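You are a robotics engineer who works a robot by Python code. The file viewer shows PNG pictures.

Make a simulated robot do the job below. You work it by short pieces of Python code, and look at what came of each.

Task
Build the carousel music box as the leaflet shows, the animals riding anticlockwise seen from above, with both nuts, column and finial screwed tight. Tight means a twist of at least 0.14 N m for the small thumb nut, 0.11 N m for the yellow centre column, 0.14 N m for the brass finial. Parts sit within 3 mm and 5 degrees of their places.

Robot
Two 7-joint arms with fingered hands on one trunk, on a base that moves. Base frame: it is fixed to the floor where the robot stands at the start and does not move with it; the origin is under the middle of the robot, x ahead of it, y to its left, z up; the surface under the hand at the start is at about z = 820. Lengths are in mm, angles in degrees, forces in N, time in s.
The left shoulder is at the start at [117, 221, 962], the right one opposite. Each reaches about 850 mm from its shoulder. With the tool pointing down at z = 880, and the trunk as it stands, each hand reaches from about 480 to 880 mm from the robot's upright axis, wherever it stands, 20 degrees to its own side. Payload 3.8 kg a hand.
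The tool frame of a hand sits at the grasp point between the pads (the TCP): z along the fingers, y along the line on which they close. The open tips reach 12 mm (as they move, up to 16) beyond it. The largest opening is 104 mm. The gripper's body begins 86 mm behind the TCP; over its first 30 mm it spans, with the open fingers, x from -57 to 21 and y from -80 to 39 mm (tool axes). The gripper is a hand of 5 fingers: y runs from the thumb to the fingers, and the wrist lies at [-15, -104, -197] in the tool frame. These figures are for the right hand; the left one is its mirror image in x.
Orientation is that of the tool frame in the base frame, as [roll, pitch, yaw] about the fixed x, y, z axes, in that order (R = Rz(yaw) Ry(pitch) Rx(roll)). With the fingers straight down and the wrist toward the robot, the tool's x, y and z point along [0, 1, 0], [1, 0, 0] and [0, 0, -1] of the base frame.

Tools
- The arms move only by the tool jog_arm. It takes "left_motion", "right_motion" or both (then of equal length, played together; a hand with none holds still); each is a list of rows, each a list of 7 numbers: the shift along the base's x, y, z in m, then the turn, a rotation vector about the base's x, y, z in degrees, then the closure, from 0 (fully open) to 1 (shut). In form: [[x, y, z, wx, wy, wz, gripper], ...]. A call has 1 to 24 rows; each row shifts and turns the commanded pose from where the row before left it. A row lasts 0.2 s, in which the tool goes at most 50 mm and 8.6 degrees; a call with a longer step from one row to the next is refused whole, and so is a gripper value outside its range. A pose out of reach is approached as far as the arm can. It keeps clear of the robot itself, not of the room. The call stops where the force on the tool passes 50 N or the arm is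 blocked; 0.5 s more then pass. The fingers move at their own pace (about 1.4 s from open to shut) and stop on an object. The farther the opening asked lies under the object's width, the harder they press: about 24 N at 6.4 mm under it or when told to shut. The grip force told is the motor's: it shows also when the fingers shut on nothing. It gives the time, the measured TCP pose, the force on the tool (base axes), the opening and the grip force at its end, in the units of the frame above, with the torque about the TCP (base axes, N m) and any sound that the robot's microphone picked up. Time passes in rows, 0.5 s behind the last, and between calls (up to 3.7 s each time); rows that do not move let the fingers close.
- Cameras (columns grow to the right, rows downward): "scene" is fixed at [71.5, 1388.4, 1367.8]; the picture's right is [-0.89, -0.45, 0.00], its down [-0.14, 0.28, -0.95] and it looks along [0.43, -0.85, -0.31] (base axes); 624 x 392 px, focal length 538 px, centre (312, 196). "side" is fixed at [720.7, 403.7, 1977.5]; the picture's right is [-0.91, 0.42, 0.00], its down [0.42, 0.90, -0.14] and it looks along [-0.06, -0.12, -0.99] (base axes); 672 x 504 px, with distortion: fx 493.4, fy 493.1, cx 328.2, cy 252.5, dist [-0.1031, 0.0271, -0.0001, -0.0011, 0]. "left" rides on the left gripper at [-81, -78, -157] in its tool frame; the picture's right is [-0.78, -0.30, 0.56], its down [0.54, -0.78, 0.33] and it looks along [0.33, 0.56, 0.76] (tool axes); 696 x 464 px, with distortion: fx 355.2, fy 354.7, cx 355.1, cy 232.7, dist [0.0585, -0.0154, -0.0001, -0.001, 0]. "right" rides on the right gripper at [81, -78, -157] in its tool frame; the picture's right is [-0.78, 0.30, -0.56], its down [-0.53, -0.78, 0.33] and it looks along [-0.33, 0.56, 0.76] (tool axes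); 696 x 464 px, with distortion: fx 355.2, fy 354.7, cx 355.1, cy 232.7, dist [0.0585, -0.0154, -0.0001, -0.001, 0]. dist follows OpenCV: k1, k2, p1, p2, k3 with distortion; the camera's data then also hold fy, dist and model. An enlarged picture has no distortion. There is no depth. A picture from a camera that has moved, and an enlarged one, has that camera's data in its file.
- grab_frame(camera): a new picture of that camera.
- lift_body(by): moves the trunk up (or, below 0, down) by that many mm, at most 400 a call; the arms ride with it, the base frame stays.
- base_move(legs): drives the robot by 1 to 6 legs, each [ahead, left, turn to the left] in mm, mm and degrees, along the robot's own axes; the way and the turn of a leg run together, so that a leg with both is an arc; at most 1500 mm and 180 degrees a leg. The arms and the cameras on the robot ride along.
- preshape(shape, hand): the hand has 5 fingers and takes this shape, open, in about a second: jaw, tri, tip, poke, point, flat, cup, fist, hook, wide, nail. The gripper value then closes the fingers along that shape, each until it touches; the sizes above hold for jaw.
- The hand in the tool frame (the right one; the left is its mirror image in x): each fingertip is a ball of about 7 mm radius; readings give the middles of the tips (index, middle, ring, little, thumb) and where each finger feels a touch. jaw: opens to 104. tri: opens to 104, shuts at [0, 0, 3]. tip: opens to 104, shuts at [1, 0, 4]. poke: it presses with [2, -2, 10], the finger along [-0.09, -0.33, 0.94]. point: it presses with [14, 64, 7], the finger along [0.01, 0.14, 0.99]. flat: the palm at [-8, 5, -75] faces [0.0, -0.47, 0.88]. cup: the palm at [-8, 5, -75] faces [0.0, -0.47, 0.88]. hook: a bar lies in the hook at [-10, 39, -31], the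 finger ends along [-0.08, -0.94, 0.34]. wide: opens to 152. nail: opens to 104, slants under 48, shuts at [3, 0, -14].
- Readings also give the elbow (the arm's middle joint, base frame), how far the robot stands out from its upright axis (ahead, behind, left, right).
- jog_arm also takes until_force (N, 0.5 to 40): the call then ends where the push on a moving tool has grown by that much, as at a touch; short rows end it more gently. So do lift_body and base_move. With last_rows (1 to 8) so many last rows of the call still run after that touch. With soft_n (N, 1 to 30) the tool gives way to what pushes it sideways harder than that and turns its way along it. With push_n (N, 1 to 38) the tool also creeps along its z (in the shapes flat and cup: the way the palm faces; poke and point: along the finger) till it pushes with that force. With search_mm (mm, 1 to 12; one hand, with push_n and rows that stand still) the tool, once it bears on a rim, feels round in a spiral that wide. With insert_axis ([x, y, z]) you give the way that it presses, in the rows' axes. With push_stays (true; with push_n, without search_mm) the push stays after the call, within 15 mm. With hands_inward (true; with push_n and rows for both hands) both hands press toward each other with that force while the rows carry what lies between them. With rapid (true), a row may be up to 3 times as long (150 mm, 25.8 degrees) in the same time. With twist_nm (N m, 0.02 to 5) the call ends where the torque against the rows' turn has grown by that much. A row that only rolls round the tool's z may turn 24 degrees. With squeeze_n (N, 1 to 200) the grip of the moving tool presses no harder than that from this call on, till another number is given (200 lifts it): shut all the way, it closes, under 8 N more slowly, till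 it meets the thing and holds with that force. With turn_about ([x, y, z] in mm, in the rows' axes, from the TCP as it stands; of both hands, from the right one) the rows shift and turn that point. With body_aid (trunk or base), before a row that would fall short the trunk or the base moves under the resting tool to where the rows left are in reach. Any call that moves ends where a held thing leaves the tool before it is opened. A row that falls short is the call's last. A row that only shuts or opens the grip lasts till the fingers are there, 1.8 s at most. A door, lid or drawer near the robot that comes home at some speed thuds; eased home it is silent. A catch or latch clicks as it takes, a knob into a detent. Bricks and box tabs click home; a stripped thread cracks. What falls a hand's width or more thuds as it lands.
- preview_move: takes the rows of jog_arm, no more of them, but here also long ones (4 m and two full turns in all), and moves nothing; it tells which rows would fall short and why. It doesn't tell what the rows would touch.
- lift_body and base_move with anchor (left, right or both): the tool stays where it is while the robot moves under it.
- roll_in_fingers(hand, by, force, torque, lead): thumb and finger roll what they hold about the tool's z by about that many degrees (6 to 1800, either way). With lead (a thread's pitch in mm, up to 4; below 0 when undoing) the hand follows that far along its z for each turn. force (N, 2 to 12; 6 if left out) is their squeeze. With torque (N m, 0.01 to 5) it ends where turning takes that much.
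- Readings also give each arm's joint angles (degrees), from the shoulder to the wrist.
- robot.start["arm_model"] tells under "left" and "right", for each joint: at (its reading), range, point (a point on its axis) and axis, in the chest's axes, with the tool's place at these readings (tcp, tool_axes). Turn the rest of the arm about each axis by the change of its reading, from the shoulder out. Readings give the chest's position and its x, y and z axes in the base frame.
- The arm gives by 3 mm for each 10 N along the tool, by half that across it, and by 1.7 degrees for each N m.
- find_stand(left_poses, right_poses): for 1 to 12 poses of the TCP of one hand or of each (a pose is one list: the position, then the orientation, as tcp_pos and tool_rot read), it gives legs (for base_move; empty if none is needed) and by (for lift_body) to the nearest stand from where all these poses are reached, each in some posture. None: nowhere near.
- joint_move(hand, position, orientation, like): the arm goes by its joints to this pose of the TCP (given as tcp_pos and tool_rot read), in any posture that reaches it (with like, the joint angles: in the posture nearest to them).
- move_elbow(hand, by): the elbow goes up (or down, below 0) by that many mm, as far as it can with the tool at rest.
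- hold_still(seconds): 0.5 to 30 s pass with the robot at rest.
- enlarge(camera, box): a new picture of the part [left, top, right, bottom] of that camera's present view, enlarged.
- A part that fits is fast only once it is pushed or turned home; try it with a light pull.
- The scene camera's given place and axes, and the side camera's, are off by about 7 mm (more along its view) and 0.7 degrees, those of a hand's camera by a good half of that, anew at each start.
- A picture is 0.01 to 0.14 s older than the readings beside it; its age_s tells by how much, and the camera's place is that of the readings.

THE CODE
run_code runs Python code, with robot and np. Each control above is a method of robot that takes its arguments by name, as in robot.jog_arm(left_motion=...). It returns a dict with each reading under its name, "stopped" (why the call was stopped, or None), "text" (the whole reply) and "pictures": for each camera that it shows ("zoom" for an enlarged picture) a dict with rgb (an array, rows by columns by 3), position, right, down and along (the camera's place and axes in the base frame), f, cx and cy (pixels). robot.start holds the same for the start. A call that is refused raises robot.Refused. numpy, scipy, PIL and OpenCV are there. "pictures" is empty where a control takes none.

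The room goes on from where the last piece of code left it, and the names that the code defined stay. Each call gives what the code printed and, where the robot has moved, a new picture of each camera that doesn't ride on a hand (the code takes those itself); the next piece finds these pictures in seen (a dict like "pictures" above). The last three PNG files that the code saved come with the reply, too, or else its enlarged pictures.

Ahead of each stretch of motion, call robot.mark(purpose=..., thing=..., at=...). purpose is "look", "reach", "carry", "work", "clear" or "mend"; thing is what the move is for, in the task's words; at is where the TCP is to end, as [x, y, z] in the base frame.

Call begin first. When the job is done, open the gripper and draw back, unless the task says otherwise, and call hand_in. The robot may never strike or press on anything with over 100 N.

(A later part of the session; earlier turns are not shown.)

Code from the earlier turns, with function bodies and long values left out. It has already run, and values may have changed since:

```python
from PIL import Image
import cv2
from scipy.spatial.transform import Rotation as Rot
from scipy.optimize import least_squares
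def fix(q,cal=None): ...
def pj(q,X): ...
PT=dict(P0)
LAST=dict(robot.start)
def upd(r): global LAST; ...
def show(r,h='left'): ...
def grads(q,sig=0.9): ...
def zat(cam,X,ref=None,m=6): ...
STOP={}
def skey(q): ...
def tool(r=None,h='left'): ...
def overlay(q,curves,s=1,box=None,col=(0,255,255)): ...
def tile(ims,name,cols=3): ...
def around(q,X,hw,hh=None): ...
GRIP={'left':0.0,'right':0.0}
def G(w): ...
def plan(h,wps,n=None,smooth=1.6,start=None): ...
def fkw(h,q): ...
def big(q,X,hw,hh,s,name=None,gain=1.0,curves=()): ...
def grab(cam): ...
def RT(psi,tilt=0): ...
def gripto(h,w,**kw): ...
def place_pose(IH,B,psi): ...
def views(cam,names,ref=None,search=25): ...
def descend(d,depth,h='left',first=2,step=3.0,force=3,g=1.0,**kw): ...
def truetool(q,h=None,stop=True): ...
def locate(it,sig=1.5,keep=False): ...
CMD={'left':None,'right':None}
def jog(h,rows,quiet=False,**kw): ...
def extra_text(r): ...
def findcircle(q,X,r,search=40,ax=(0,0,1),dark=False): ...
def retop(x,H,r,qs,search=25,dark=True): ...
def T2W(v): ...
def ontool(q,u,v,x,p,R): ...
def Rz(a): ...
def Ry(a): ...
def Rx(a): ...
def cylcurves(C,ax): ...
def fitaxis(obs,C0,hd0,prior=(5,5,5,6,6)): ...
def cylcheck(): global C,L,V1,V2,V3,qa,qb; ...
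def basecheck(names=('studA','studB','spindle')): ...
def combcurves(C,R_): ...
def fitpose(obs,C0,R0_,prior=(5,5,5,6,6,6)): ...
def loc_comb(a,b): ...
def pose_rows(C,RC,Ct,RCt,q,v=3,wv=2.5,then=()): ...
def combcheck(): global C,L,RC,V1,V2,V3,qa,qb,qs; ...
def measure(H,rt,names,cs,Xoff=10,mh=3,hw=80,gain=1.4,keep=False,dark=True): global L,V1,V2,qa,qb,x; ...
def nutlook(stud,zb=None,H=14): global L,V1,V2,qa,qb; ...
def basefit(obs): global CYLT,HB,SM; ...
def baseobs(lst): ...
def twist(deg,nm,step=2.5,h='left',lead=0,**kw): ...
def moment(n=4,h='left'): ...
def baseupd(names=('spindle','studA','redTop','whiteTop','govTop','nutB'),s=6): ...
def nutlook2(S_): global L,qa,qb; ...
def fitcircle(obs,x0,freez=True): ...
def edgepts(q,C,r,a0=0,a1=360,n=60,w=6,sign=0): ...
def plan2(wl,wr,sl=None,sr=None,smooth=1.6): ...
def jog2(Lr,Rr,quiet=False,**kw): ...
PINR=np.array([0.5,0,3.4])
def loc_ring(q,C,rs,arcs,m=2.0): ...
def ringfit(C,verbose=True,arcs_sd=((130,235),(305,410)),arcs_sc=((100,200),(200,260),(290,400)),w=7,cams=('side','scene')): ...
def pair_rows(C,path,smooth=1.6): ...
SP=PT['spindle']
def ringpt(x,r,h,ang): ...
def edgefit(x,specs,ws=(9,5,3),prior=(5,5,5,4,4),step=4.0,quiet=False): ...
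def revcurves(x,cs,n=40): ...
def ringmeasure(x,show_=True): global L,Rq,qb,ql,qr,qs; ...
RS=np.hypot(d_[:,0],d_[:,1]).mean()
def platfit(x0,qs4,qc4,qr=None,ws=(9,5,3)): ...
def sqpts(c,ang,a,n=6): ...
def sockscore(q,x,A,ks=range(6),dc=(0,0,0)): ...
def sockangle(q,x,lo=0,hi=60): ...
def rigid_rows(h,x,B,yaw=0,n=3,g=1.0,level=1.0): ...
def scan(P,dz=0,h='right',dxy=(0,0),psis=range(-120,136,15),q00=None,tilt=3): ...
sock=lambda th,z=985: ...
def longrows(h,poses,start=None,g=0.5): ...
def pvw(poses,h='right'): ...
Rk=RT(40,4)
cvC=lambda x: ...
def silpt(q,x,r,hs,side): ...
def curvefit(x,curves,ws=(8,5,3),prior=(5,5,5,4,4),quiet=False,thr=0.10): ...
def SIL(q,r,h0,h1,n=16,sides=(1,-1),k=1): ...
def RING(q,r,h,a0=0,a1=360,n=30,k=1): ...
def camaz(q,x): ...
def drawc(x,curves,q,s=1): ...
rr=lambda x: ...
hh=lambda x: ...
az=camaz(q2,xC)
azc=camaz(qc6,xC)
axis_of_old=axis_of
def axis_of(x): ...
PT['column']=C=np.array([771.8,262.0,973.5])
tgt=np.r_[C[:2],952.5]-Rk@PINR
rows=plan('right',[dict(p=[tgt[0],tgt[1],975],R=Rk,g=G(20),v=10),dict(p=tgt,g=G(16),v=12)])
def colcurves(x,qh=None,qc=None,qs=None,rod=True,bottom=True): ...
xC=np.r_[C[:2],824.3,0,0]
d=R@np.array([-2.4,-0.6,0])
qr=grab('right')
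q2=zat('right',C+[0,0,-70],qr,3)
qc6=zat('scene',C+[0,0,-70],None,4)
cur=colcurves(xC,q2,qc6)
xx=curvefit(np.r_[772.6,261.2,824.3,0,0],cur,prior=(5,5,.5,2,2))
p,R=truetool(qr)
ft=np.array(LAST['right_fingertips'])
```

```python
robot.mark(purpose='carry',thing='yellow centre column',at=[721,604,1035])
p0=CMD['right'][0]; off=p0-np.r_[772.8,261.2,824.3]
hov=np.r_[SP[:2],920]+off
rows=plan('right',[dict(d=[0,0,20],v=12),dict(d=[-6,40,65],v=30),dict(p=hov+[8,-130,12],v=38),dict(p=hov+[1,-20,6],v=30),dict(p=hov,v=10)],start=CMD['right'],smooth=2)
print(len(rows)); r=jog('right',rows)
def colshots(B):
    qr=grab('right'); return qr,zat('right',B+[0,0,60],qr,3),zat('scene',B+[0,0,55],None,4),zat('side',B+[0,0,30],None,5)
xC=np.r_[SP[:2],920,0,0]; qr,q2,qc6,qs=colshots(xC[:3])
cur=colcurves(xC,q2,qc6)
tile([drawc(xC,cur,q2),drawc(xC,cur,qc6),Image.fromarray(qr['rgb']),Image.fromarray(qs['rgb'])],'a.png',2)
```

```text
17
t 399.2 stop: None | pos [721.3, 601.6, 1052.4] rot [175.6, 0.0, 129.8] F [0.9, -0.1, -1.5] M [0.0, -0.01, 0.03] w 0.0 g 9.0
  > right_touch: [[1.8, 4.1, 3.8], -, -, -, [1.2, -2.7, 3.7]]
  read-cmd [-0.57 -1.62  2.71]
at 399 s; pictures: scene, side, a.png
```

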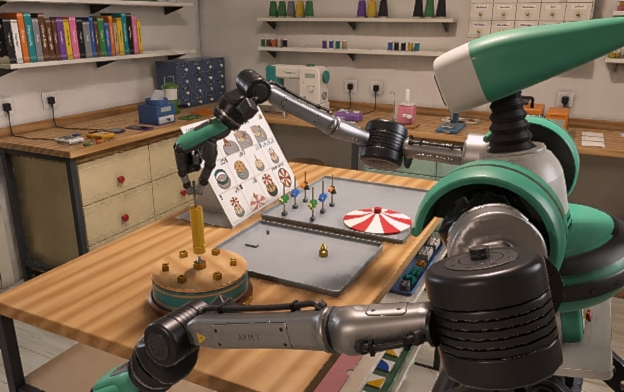

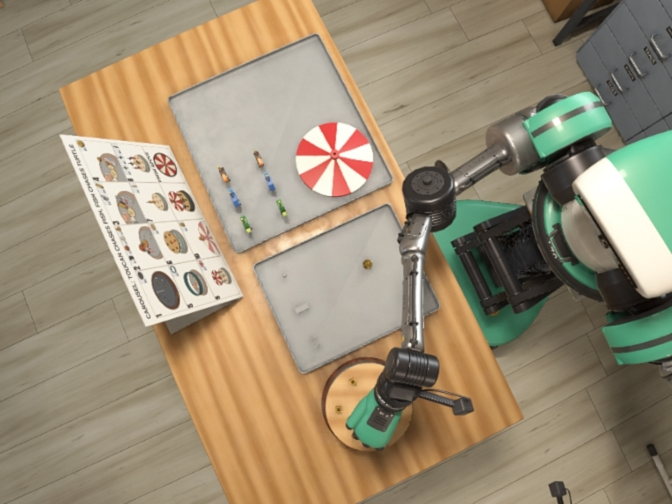

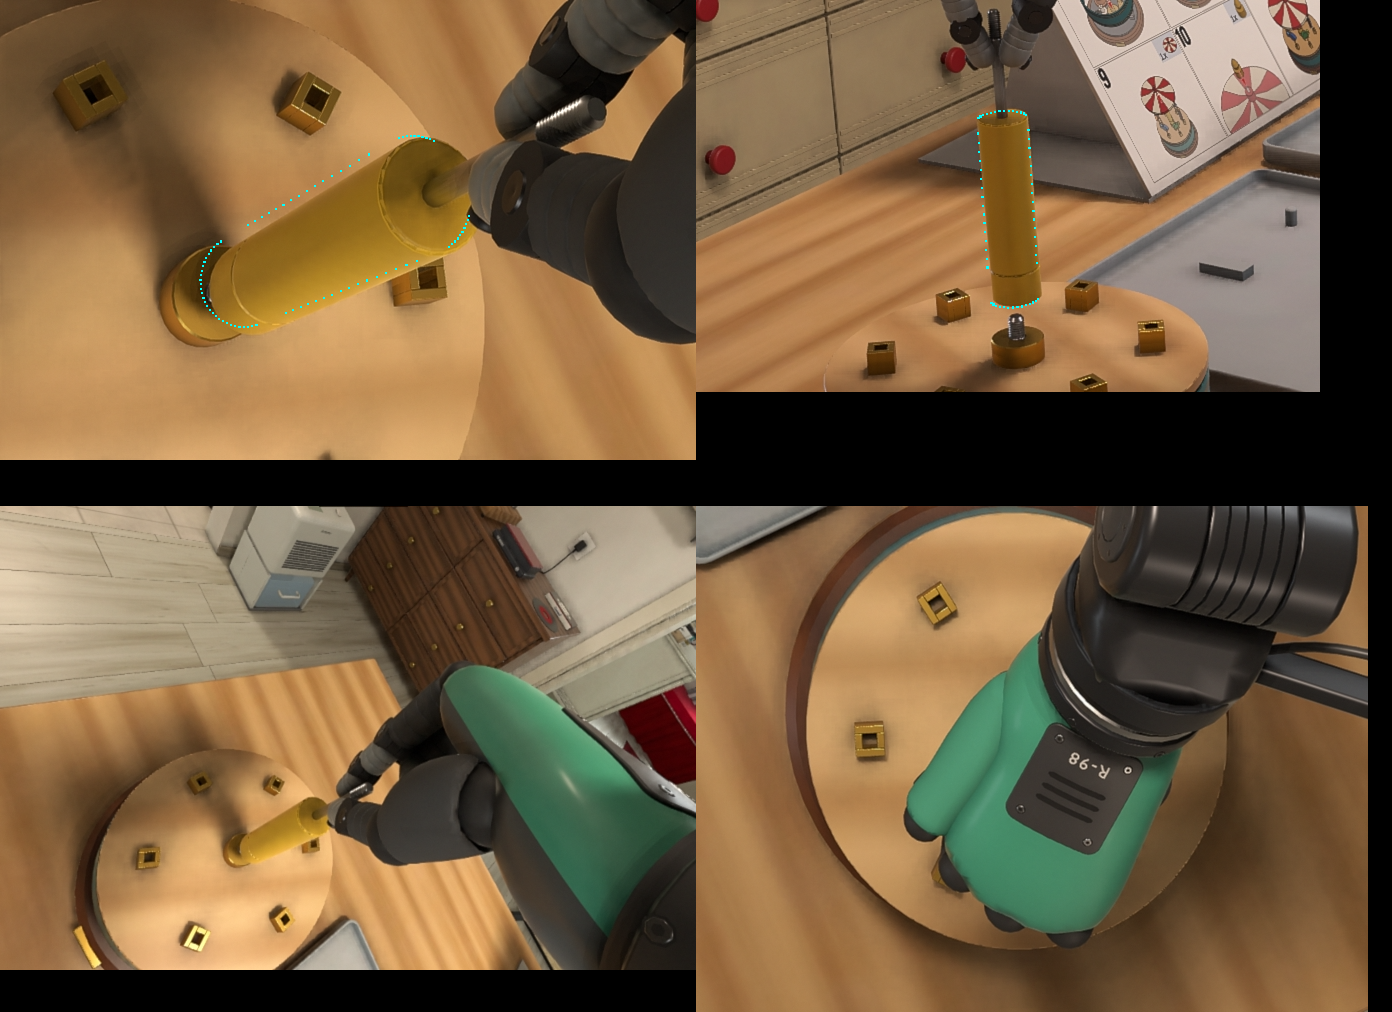

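```python
XPL=np.r_[720.15,604.9,882.1,0,0]; APL=38.2
def SQ(q,cfn,afn,a,n=5,k=.5):
    out=[]
    for j in range(4):
        def fn(x,j=j):
            an=np.radians(afn(x)+90*j); u=np.array([np.cos(an),np.sin(an),0]); v=np.array([-u[1],u[0],0]); return cfn(x)+a*u+np.outer(np.linspace(-.75,.75,n)*a,v)
        fn.k=k; out.append((q,fn))
    return out
def sockc(x,k): a=np.radians(x[5]+60*k); return x[:3]+[RS*np.cos(a),RS*np.sin(a),18.4]
def platcurves(qs,rim=None,ks=range(6)):
    cur=[]
    for q in qs:
        H,W=q['rgb'].shape[:2]
        for k in ks:
            u,v=pj(q,sockc(np.r_[XPL,APL],k))[0]
            if 15<u<W-15 and 15<v<H-15: cur+=SQ(q,lambda x,k=k:sockc(x,k),lambda x,k=k:x[5]+60*k,3.35)
    if rim: cur+=RING(rim[0],93.9,5.8,rim[1],rim[2],60)
    return cur
def sockzooms(qr,ks,m=6): return [(k,zat(qr['cam'],sockc(np.r_[XPL,APL],k),qr,m)) for k in ks]
zs=sockzooms(qr,[0,1,2,3,4])
tile([overlay(q,[sqpts(sockc(np.r_[XPL,APL],k),APL+60*k,a)[0] for a in(3.35,6.4)],2,around(q,sockc(np.r_[XPL,APL],k),100,100)) for k,q in zs],'a.png',3)
```

```text
at 399 s; pictures: a.png
```

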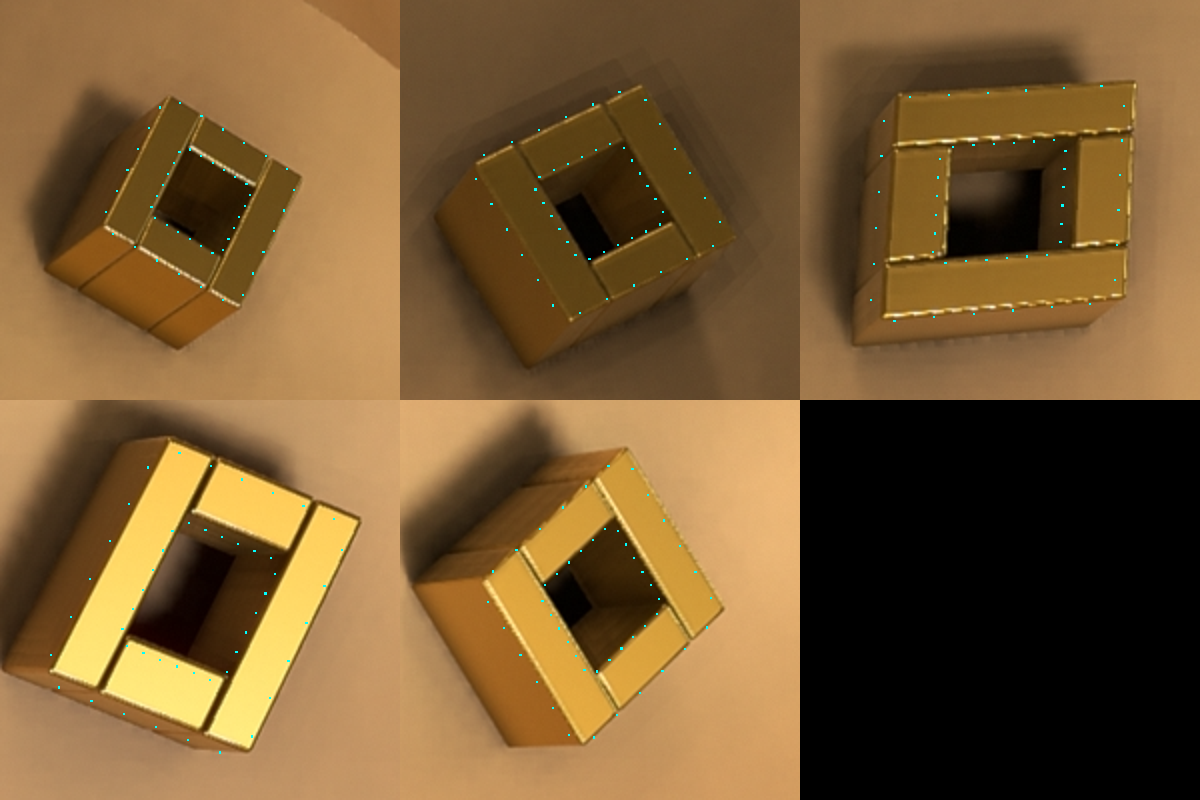

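```python
cur=[]
sc2=lambda x,k: x[:3]+[x[6]*np.cos(np.radians(x[5]+60*k)),x[6]*np.sin(np.radians(x[5]+60*k)),18.4]
for k,q in zs:
    cur+=SQ(q,lambda x,k=k:sc2(x,k),lambda x,k=k:x[5]+60*k,3.4,n=7)+SQ(q,lambda x,k=k:sc2(x,k),lambda x,k=k:x[5]+60*k,6.35,n=7)
xp=curvefit(np.r_[XPL,APL,RS],cur,ws=(9,5,3),prior=(3,3,3,.01,.01,2,.3),quiet=True); print(xp)
tile([overlay(q,[fn(xp) for q_,fn in cur if q_ is q],2,around(q,sc2(xp,k),100,100)) for k,q in zs],'a.png',3)
STOP[skey(qr)]=np.r_[XPL[:3]-xp[:3],0,0,0]; print('stop',STOP[skey(qr)])
p,R=truetool(qr); x0=np.r_[721.5,602.5,922,0,0]
cur=colcurves(x0,q2,qc6); xx=curvefit(x0,cur,ws=(10,6,3),prior=(5,5,5,3,3)); print('foot-SP',xx[:3]-SP)
print('rod in tool',R.T@(xx[:3]+axis_of(xx)*(p[2]-3.4-xx[2])-p),p)
tile([drawc(xx,cur,q2),drawc(xx,cur,qc6)],'b.png',2)
```

```text
[720.87 604.95 881.42   0.    -0.    38.21  66.16]
stop [-0.72 -0.05  0.68  0.    0.    0.  ]
fit [720.86 602.1  920.29   0.29   0.79] +- [0.07 0.05 0.09 0.1  0.05] [('ri', 16, -0.02), ('ri', 16, 0.03), ('ri', 7, 0.09), ('ri', 10, 0.49), ('ri', 29, -0.05), ('sc', 16, -0.14), ('sc', 16, 0.15), ('sc', 12, 0.16), ('sc', 14, 0.19)]
foot-SP [ 0.58 -2.64  9.1 ]
rod in tool [1.06 0.61 3.47] [ 721.52  602.49 1052.31]
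at 399 s; pictures: a.png, b.png
```

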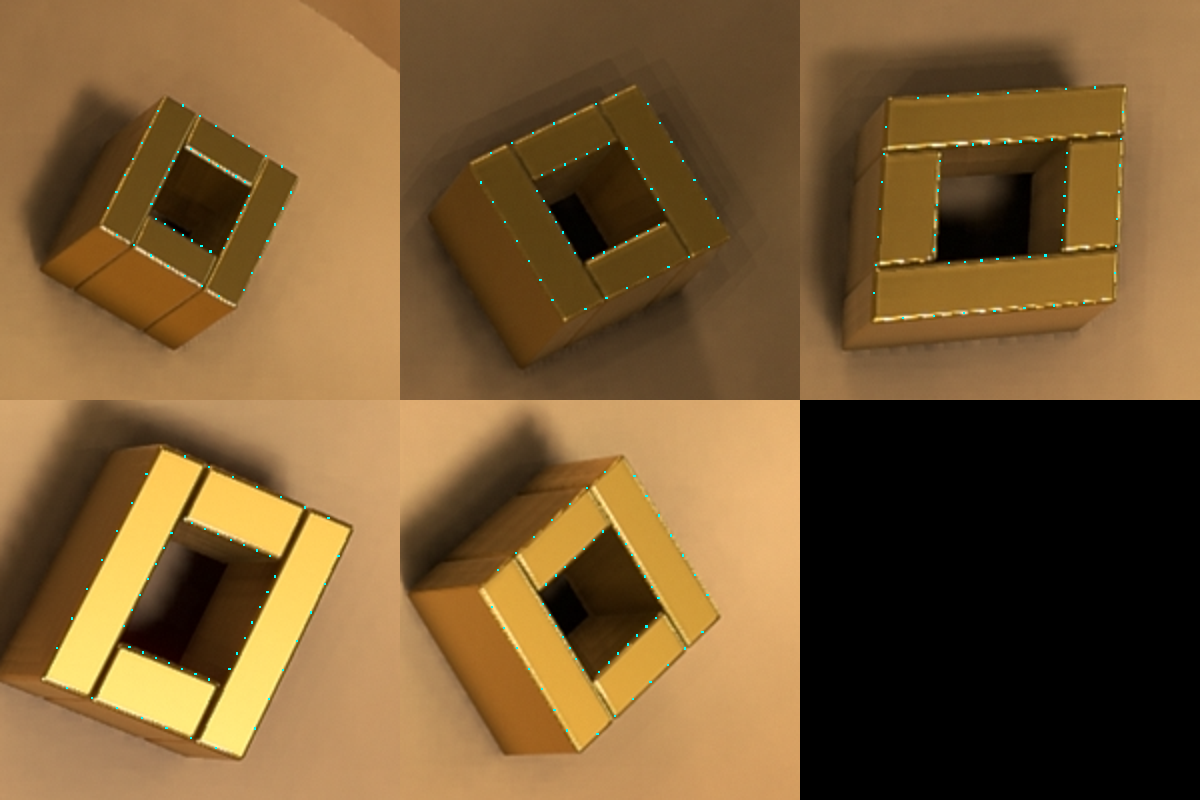

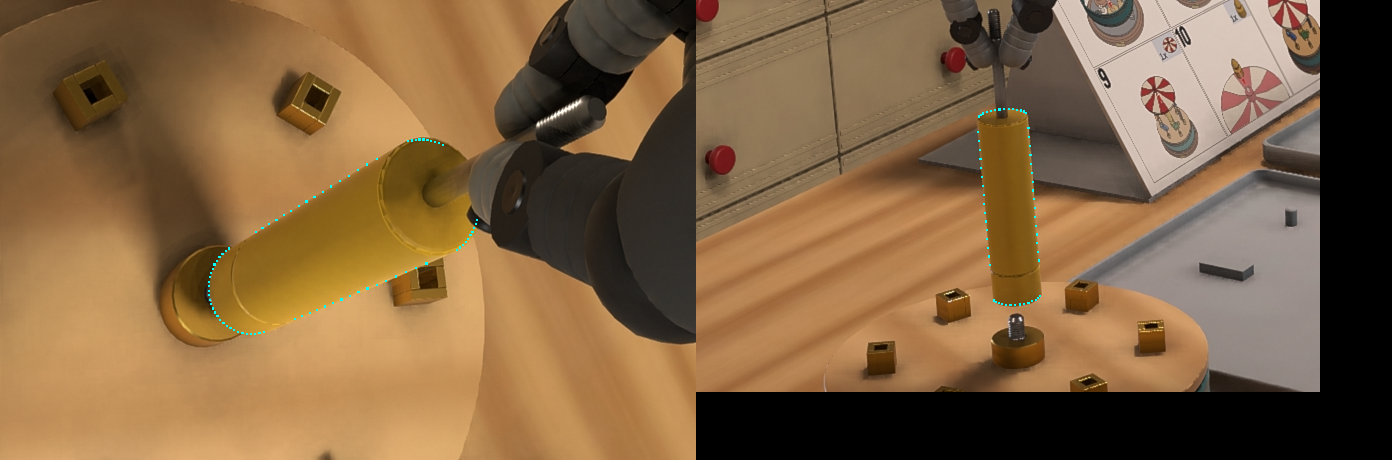

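```python
def platloc(qr,ks,show_=False,free=False):
    zs=sockzooms(qr,ks); STOP.pop(skey(qr),None); cur=[]
    for k,q in zs: cur+=SQ(q,lambda x,k=k:sockc(x,k),lambda x,k=k:x[5]+60*k,3.4,n=7)+SQ(q,lambda x,k=k:sockc(x,k),lambda x,k=k:x[5]+60*k,6.35,n=7)
    best=None
    # coarse search for the shift
    G_=[(q,grads(q)) for k,q in zs]; g=np.arange(-2.4,2.5,.4); x0=np.r_[XPL,APL]
    E0=[];J=[]
    for k,q in zs:
        P=np.vstack([sqpts(sockc(x0,k),APL+60*k,a)[0] for a in(3.4,6.35)]); T=np.vstack([sqpts(sockc(x0,k),APL+60*k,a)[1] for a in(3.4,6.35)])
        E=pj(q,P); Tt=pj(q,P+.3*T)-E; Tt/=np.linalg.norm(Tt,axis=1)[:,None]; E0.append((E,Tt,[pj(q,P+e)-E for e in np.eye(3)]))
    D=np.array([[a,b,0] for a in g for b in g]); sc=np.zeros(len(D))
    for (q,(gx,gy)),(E,Tt,Jx) in zip(G_,E0):
        X=(E[None]+D[:,0,None,None]*Jx[0][None]+D[:,1,None,None]*Jx[1][None]-.5).astype(np.float32)
        a_=cv2.remap(gx,X[...,0],X[...,1],cv2.INTER_LINEAR); b_=cv2.remap(gy,X[...,0],X[...,1],cv2.INTER_LINEAR)
        sc+=np.sqrt(np.linalg.norm(a_*Tt[None,:,1,None]-b_*Tt[None,:,0,None],axis=2)).mean(1)
    x0[:3]+=D[sc.argmax()]
    xp=curvefit(x0,cur,ws=(7,4,3),prior=(3,3,1.,.01,.01,2 if free or len(ks)>2 else .02),quiet=True); print('platform seen',xp[[0,1,2,5]])
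    if show_: tile([overlay(q,[fn(xp) for q_,fn in cur if q_ is q],1.5,around(q,sockc(xp,k),110,110)) for k,q in zs],'c.png',4)
    STOP[skey(qr)]=np.r_[XPL[:3]-xp[:3],0,0,0]; return xp
rows=rigid_rows('right',xx,np.r_[720.2,604.8,913.3],0,3,level=0.7); jog('right',rows)
xC=np.r_[720.2,604.8,913.5,0.1,0.2]; qr,q2,qc6,qs=colshots(xC[:3]); platloc(qr,[0,1,2,3,4])
cur=colcurves(xC,q2,qc6); xx=curvefit(xC,cur,ws=(10,6,3),prior=(5,5,5,3,3)); print('foot-SP',xx[:3]-SP)
tile([drawc(xx,cur,q2),drawc(xx,cur,qc6)],'b.png',2)
```

```text
t 400.2 stop: None | pos [718.9, 603.5, 1044.0] rot [175.3, -0.5, 129.7] F [1.2, 0.8, -0.2] M [0.02, 0.0, -0.02] w 0.0 g 9.0
  > right_touch: [[1.4, 4.2, 4.7], -, -, -, [1.0, -3.0, 3.9]]
  read-cmd [-1.85 -1.15  1.31]
platform seen [720.72 605.46 881.14  38.27]
fit [719.58 605.46 912.71   0.34   0.32] +- [0.07 0.06 0.1  0.1  0.06] [('ri', 16, -0.06), ('ri', 16, 0.02), ('ri', 9, 0.09), ('ri', 10, 0.14), ('ri', 29, 0.01), ('sc', 16, -0.18), ('sc', 16, 0.26), ('sc', 12, 0.05), ('sc', 14, 0.33)]
foot-SP [-0.7   0.71  1.52]
at 400 s; pictures: scene, side, b.png
```

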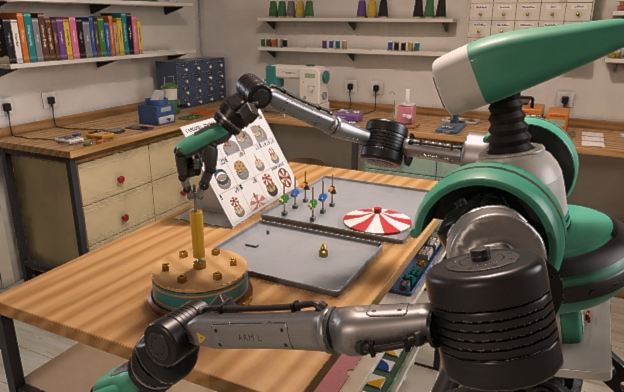

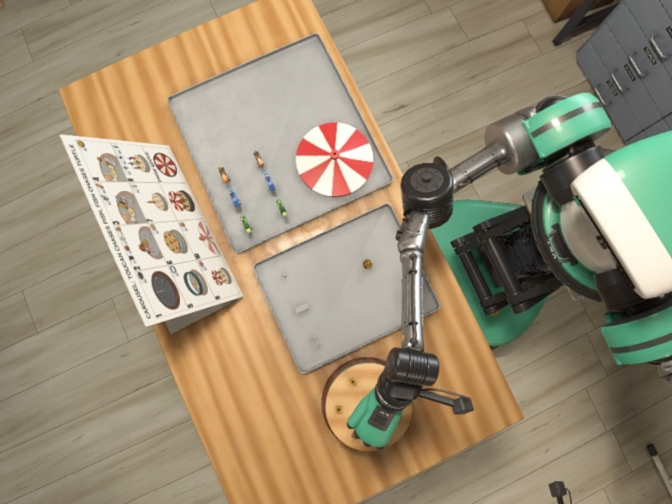

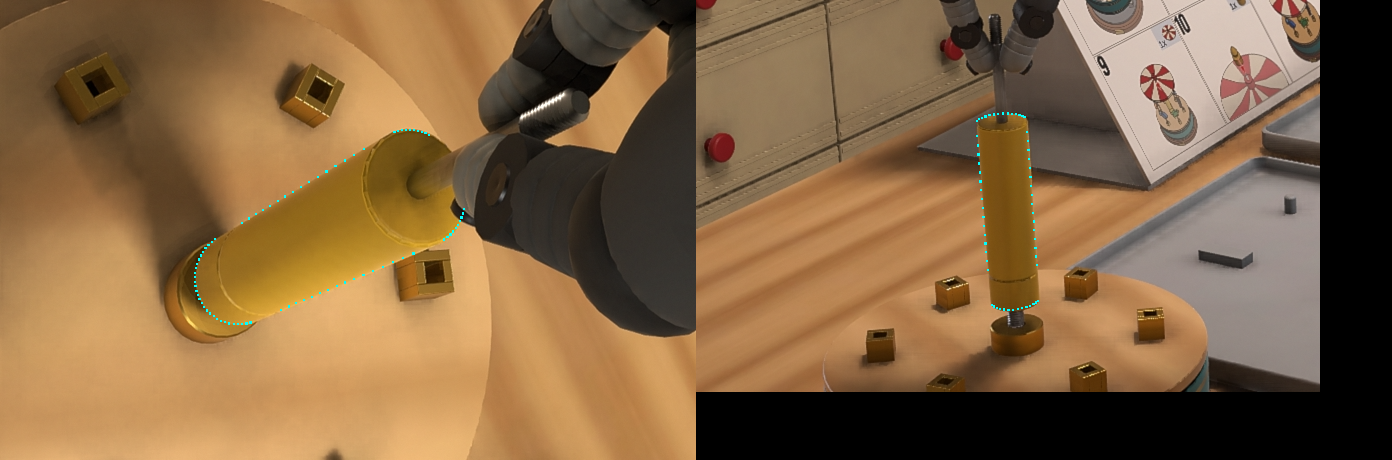

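```python
rows=[[0.0006,-0.0006,-0.0005,0,0,0,1.0]]+[[0,0,-0.0012,0,0,0,1.0]]*3+[[0,0,-0.0015,0,0,0,1.0]]*6
z0=tool(h='right')[0][2]; r=jog('right',rows,until_force=3); dz=tool(h='right')[0][2]-z0
xC=np.r_[720.2,604.8,912.7+dz,0.2,0.2]; qr,q2,qc6,qs=colshots(xC[:3]); platloc(qr,[0,1,2,3,4])
cur=colcurves(xC,q2,qc6); xx=curvefit(xC,cur,ws=(8,5,3),prior=(5,5,5,3,3)); print('foot-SP',xx[:3]-SP)
qf=zat('scene',SP,None,6)
tile([drawc(xx,cur,q2),drawc(xx,cur,qc6),big(qf,SP,100,70,3)[0]],'b.png',2)
```

```text
t 402.3 stop: stopped in row 8 (right hand): the force on the tool changed by as much as was asked; the commanded pose now lies on the row's line, as far along as the tool got | pos [719.7, 603.0, 1037.2] rot [175.4, -0.6, 129.7] F [-0.7, -0.2, -0.9] M [-0.01, -0.02, -0.02] w 0.0 g 8.8
  > right_touch: [[2.2, 3.2, 4.4], -, -, -, [1.1, -2.2, 4.4]]
  read-cmd [0. 0. 0.]
platform seen [720.13 603.94 881.21  38.32]
fit [720.29 604.81 905.84   0.22   0.17] +- [0.06 0.06 0.1  0.09 0.05] [('ri', 16, -0.09), ('ri', 16, 0.03), ('ri', 8, 0.04), ('ri', 10, 0.06), ('ri', 30, 0.01), ('sc', 16, -0.12), ('sc', 16, 0.25), ('sc', 12, 0.09), ('sc', 14, 0.55)]
foot-SP [ 0.01  0.07 -5.36]
at 402 s; pictures: scene, side, b.png
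```

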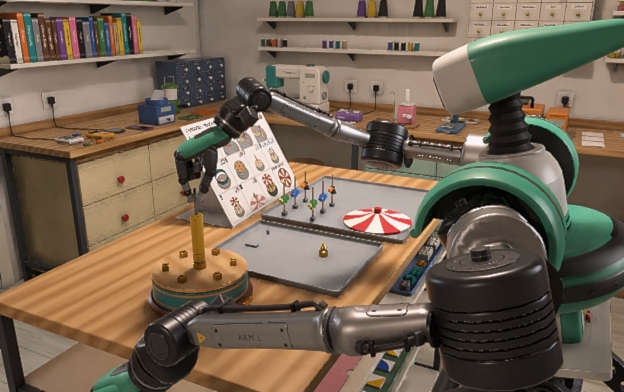

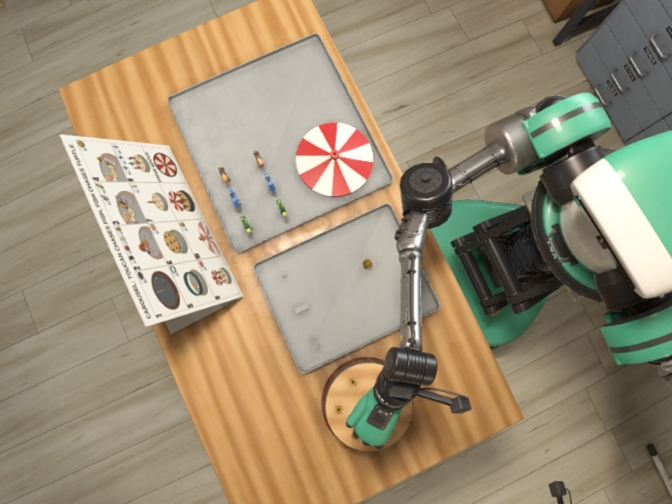

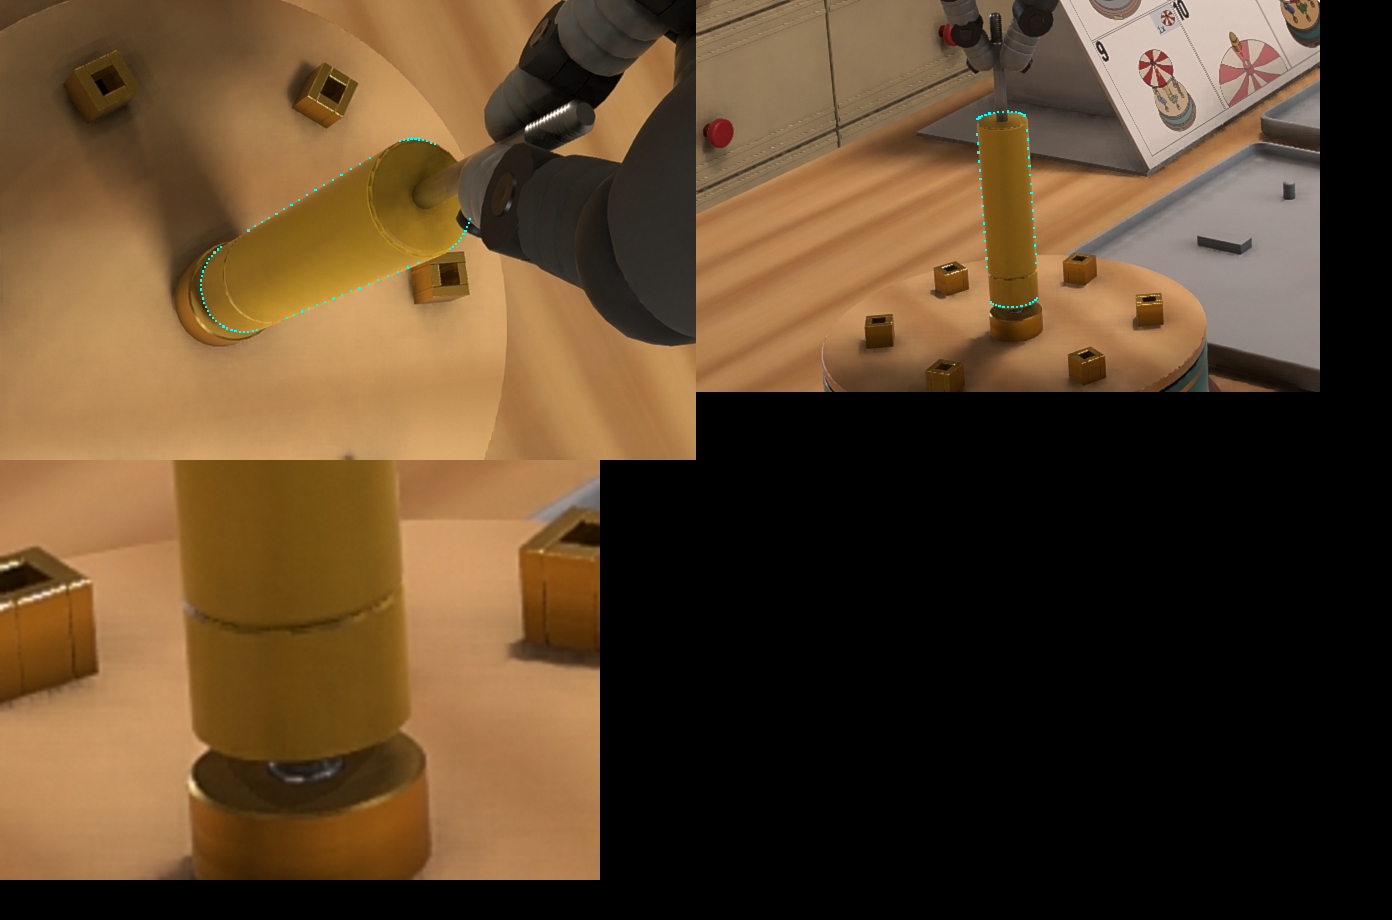

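```python
robot.mark(purpose='work',thing='yellow centre column',at=[720,603,1032])
r=upd(robot.roll_in_fingers(hand='right',by=360,force=7,lead=1.5)); show(r,'right'); extra_text(r); print(r['right_fingertips'])
def colcheck(z):
    global qr,q2,qc6,qs,xx
    xC=np.r_[720.2,604.8,z,0.1,0.1]; qr,q2,qc6,qs=colshots(xC[:3]); platloc(qr,[0,1,2,3,4])
    cur=colcurves(xC,q2,qc6); xx=curvefit(xC,cur,ws=(8,5,3),prior=(5,5,5,3,3)); print('foot',xx)
    p,R=truetool(qr); print('rod in tool',R.T@(xx[:3]+axis_of(xx)*(p[2]-3.4-xx[2])-p),p)
    qf=zat('scene',SP,None,6)
    tile([drawc(xx,cur,q2),drawc(xx,cur,qc6),big(qf,SP,100,70,3)[0]],'b.png',2)
colcheck(904.5)
```

```text
t 434.4 stop: the grip shut on nothing | pos [721.2, 603.0, 1036.6] rot [174.6, 0.0, 139.7] F [1.8, 1.0, 0.2] M [0.01, -0.03, -0.03] w 0.0 g 9.0
  > left_mean force: [-0.1, -0.11, 0.07]
  > right_touch: [[1.8, 3.0, 4.2], -, -, -, [1.4, -3.0, 2.3]]
  > fingers rolled: 295.0
  > strokes: 5
  > stopped: the grip shut on nothing
[[0.7, 7.4, 4.6], [-7.9, -1.7, -58.9], [-24.4, -7.0, -65.3], [-37.1, -5.8, -70.0], [0.5, -7.8, 2.4]]
platform seen [720.87 604.37 881.35  38.36]
fit [720.34 604.77 905.73   0.14   0.16] +- [0.06 0.05 0.1  0.08 0.05] [('ri', 16, -0.08), ('ri', 16, 0.04), ('ri', 10, 0.09), ('ri', 10, 0.06), ('ri', 30, 0.01), ('sc', 16, -0.11), ('sc', 16, 0.27), ('sc', 12, 0.15), ('sc', 14, 0.48)]
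foot [720.34 604.77 905.73   0.14   0.16]
rod in tool [1.45 0.14 3.43] [ 721.47  603.84 1037.47]
at 434 s; pictures: scene, side, b.png
```

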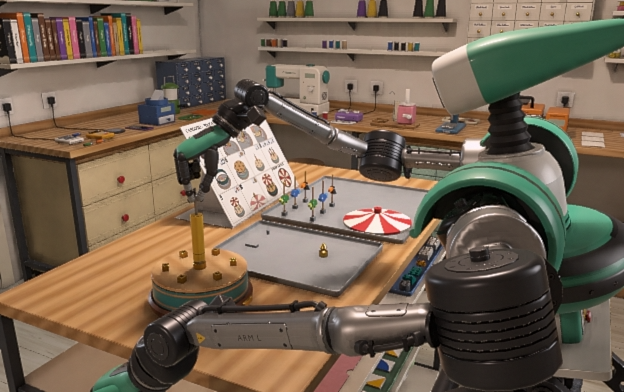

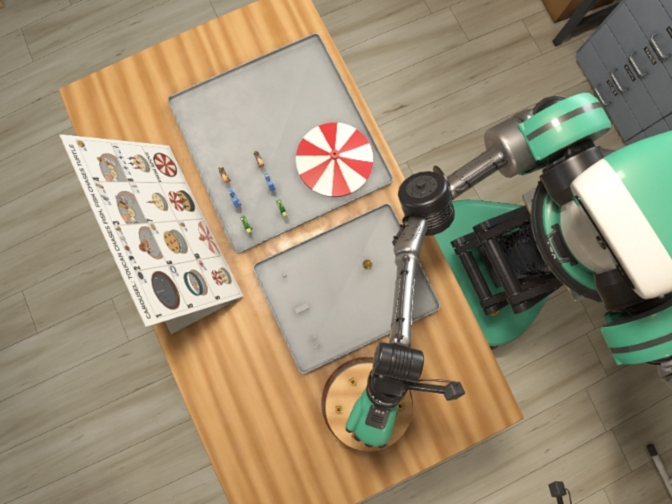

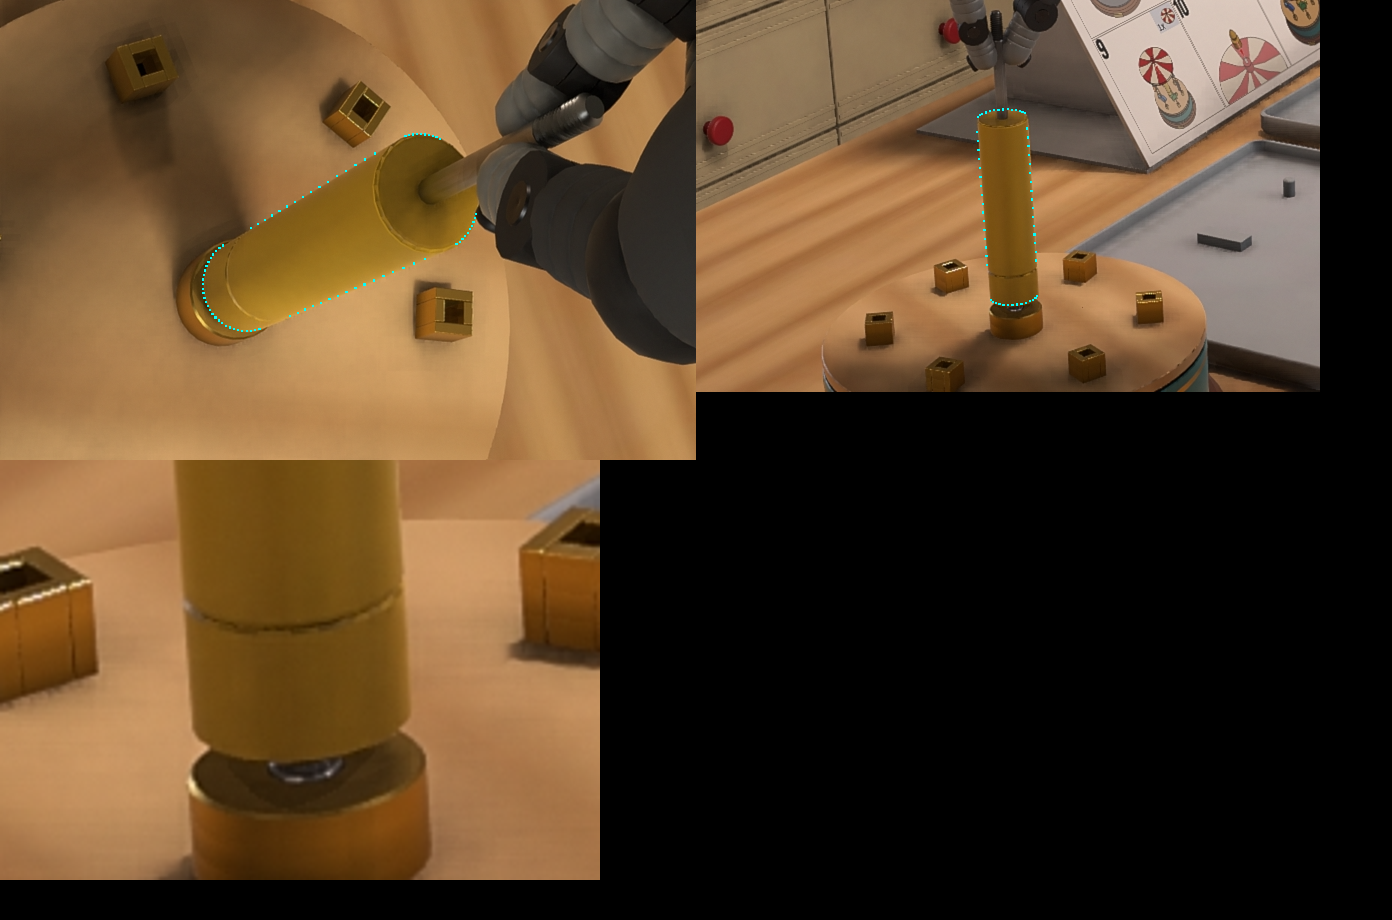

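```python
CMD['right']=tool(h='right'); GRIP['right']=G(6)
pT,RT_=truetool(qr); err=pT-tool(h='right')[0]
Rb=RT(47,1.5)@Rot.from_euler('y',7,degrees=True).as_matrix()
AX=np.array([720.35,604.9]); tgt=np.r_[AX,905.75+95-6.5]-Rb@np.array([0.7,0,3.2])
robot.mark(purpose='reach',thing='yellow centre column',at=tgt.round().tolist())
rows=plan('right',[dict(p=[pT[0],pT[1],pT[2]],R=RT_,g=G(24),t=1.0),dict(p=np.r_[tgt[:2],1027],R=Rb,g=G(36),t=2.0),dict(p=tgt,g=G(33),v=11)],start=(pT,RT_),smooth=1.2)
print(len(rows)); r=jog('right',rows,until_force=5)
qr=grab('right'); platloc(qr,[1,2,3,4]); p,R=truetool(qr); print(p,'axis in tool',R.T@(np.r_[AX,p[2]-3.4]-p),LAST['right_fingertips'])
q2=zat('right',np.r_[AX,1010],qr,2.5); qc6=zat('scene',np.r_[AX,1020],None,6)
tile([Image.fromarray(q_['rgb']) for q_ in(q2,qc6)],'b.png',2)
```

```text
7
t 437.8 stop: None | pos [719.3, 604.6, 997.9] rot [178.4, -7.0, 137.0] F [0.3, -0.2, 0.4] M [0.02, 0.01, 0.0] w 32.2 g 0.0
  read-cmd [-1.52  1.34  1.43]
platform seen [720.06 605.3  882.03  38.24]
[719.93 604.71 998.08] axis in tool [-0.59  0.33  3.36] [[-0.3, 24.5, 3.8], [-9.0, -3.8, -47.2], [-24.0, -6.8, -55.3], [-37.1, -7.2, -62.0], [0.2, -24.4, 2.7]]
at 438 s; pictures: scene, side, b.png
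```

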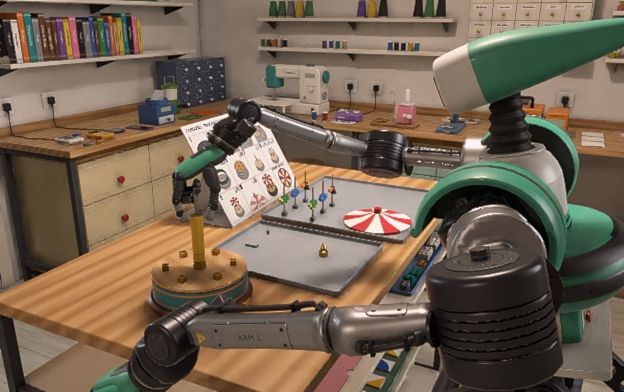

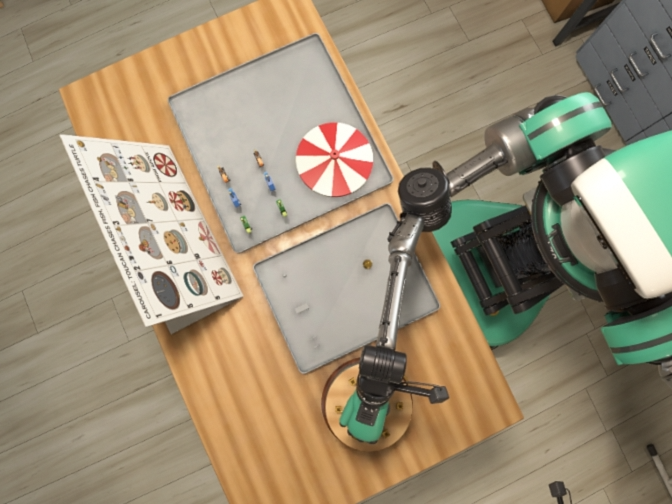

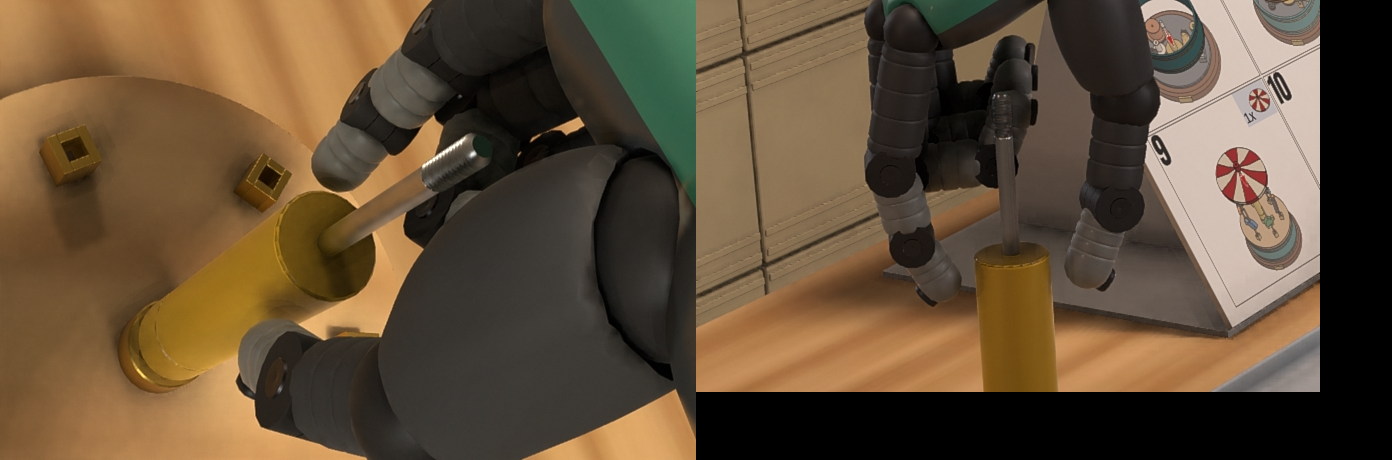

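```python
robot.mark(purpose='work',thing='yellow centre column',at=[720,604,992])
d=R@np.array([-0.8,0.2,0]); d[2]=-1.0
r=jog('right',[[*(d/1000),0,0,0,G(29)],[0,0,0,0,0,0,1.0]],squeeze_n=9); qf0=zat('scene',SP,None,6)
r=upd(robot.roll_in_fingers(hand='right',by=200,force=9,lead=1.5)); show(r,'right'); extra_text(r); print(r['right_fingertips'])
def colcheck(z):
    global qr,q2,qc6,qs,xx,qf
    xC=np.r_[720.3,604.8,z,0.1,0.1]; qr,q2,qc6,qs=colshots(xC[:3]); platloc(qr,[1,2,3,4])
    az=camaz(q2,xC); azc=camaz(qc6,xC)
    cur=SIL(q2,11.9,18,60)+RING(q2,11.9,0.6,az-80,az+80)+RING(q2,11.9,94.4,az-60,az+60,16)+SIL(qc6,11.9,18,70)+RING(qc6,11.9,0.6,azc-70,azc+70,14)
    xx=curvefit(xC,cur,ws=(7,5,3),prior=(5,5,5,3,3)); 
    p,R=truetool(qr); print('axis in tool',R.T@(xx[:3]+axis_of(xx)*(p[2]-3.4-xx[2])-p),p)
    qf=zat('scene',SP,None,6)
    tile([drawc(xx,cur,q2),drawc(xx,cur,qc6),big(qf0,SP,100,70,3)[0],big(qf,SP,100,70,3)[0]],'b.png',2)
colcheck(905)
```

```text
t 440.2 stop: None | pos [719.5, 604.4, 995.7] rot [178.4, -7.0, 137.0] F [-0.1, 1.3, 0.2] M [-0.02, 0.0, -0.01] w 21.6 g 9.1
  > right_touch: [[0.9, 11.1, 3.1], -, -, -, [-0.1, -12.1, 3.3]]
  read-cmd [-2.04  1.53  0.23]
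t 452.9 stop: None | pos [719.2, 602.9, 996.1] rot [178.4, -7.0, 137.0] F [0.2, -0.3, -0.5] M [0.01, -0.03, 0.01] w 26.5 g 0.1
  > fingers rolled: 205.0
  > strokes: 6
[[7.0, 18.7, 4.3], [-8.8, -4.2, -51.6], [-23.6, -7.2, -58.3], [-36.4, -8.0, -64.0], [-7.0, -18.3, 2.9]]
platform seen [720.29 605.11 881.55  38.29]
fit [720.36 604.8  904.44   0.27   0.25] +- [0.07 0.06 0.14 0.07 0.09] [('ri', 16, 0.03), ('ri', 16, -0.17), ('ri', 30, -0.01), ('ri', 16, -0.06), ('sc', 16, -0.06), ('sc', 16, 0.38), ('sc', 14, 0.22)]
axis in tool [0.33 1.03 3.5 ] [720.57 603.85 997.14]
at 453 s; pictures: scene, side, b.png
```

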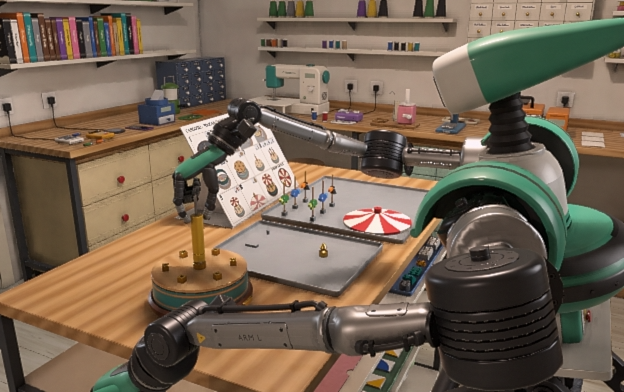

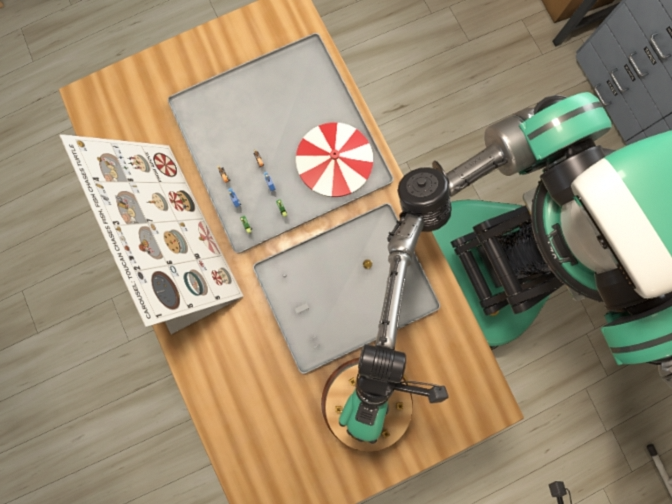

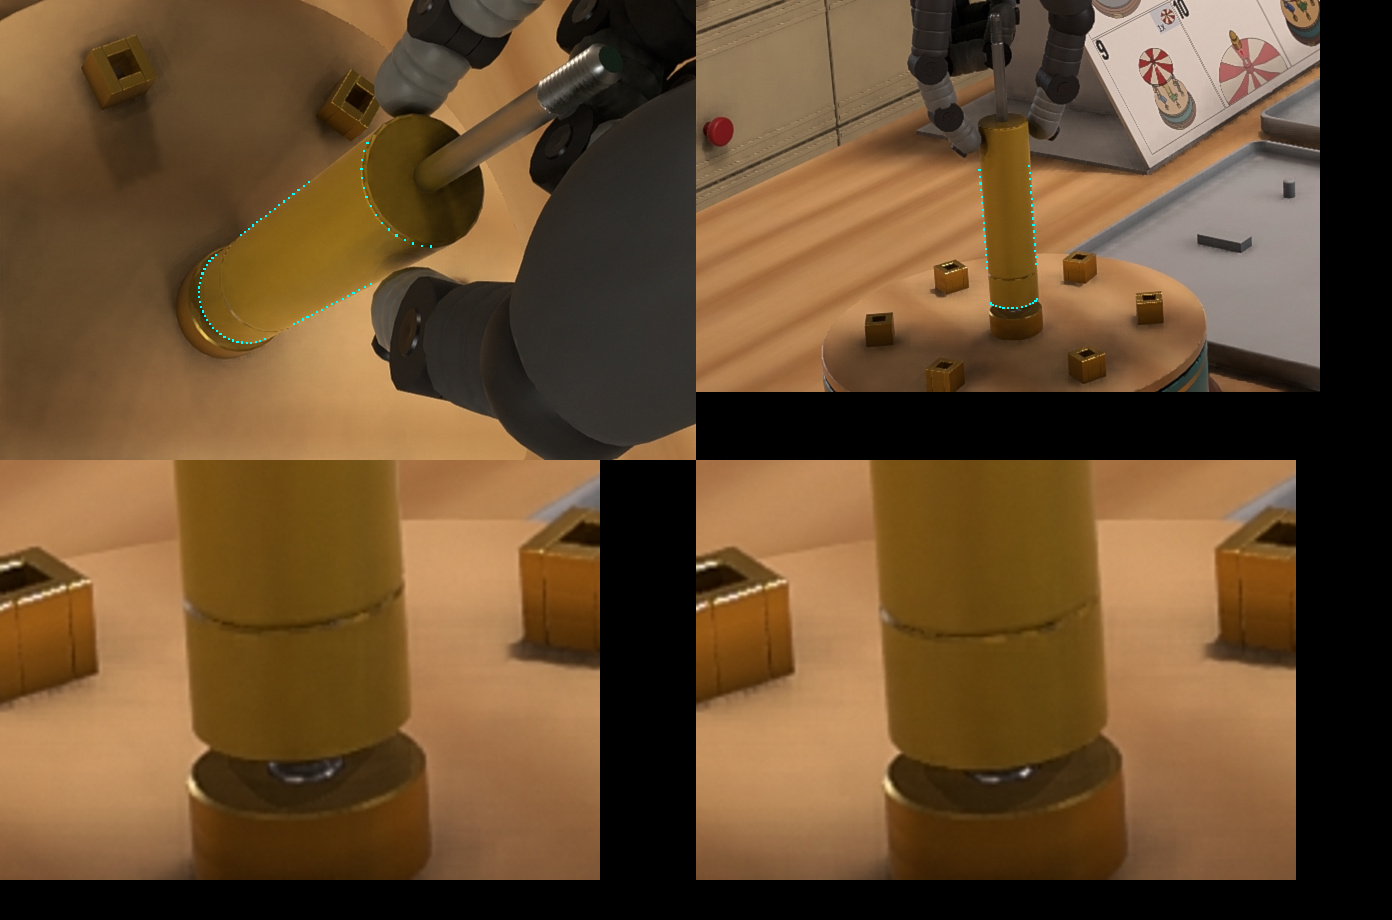

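```python
r=upd(robot.roll_in_fingers(hand='right',by=860,force=9,lead=1.8)); show(r,'right'); extra_text(r); print(r['right_fingertips'])
colcheck(900.6)
```

```text
t 493.2 stop: None | pos [719.1, 603.3, 992.8] rot [178.4, -7.1, 137.0] F [0.5, -1.1, 0.5] M [0.01, 0.02, 0.02] w 28.8 g 0.0
  > left_mean force: [0.17, -0.12, 0.12]
  > fingers rolled: 861.0
  > strokes: 19
[[3.4, 20.6, 4.1], [-8.3, -3.4, -51.4], [-25.5, -5.9, -57.0], [-36.5, -6.8, -64.9], [-4.7, -20.1, 3.2]]
platform seen [720.93 605.62 882.4   38.33]
fit [720.33 604.78 900.42   0.18   0.19] +- [0.08 0.06 0.09 0.07 0.08] [('ri', 15, -0.0), ('ri', 16, -0.12), ('ri', 29, -0.05), ('ri', 16, -0.04), ('sc', 16, -0.24), ('sc', 16, 0.33), ('sc', 14, 0.1)]
axis in tool [-0.2   0.93  3.43] [720.06 604.17 993.03]
at 493 s; pictures: scene, side, b.png
```

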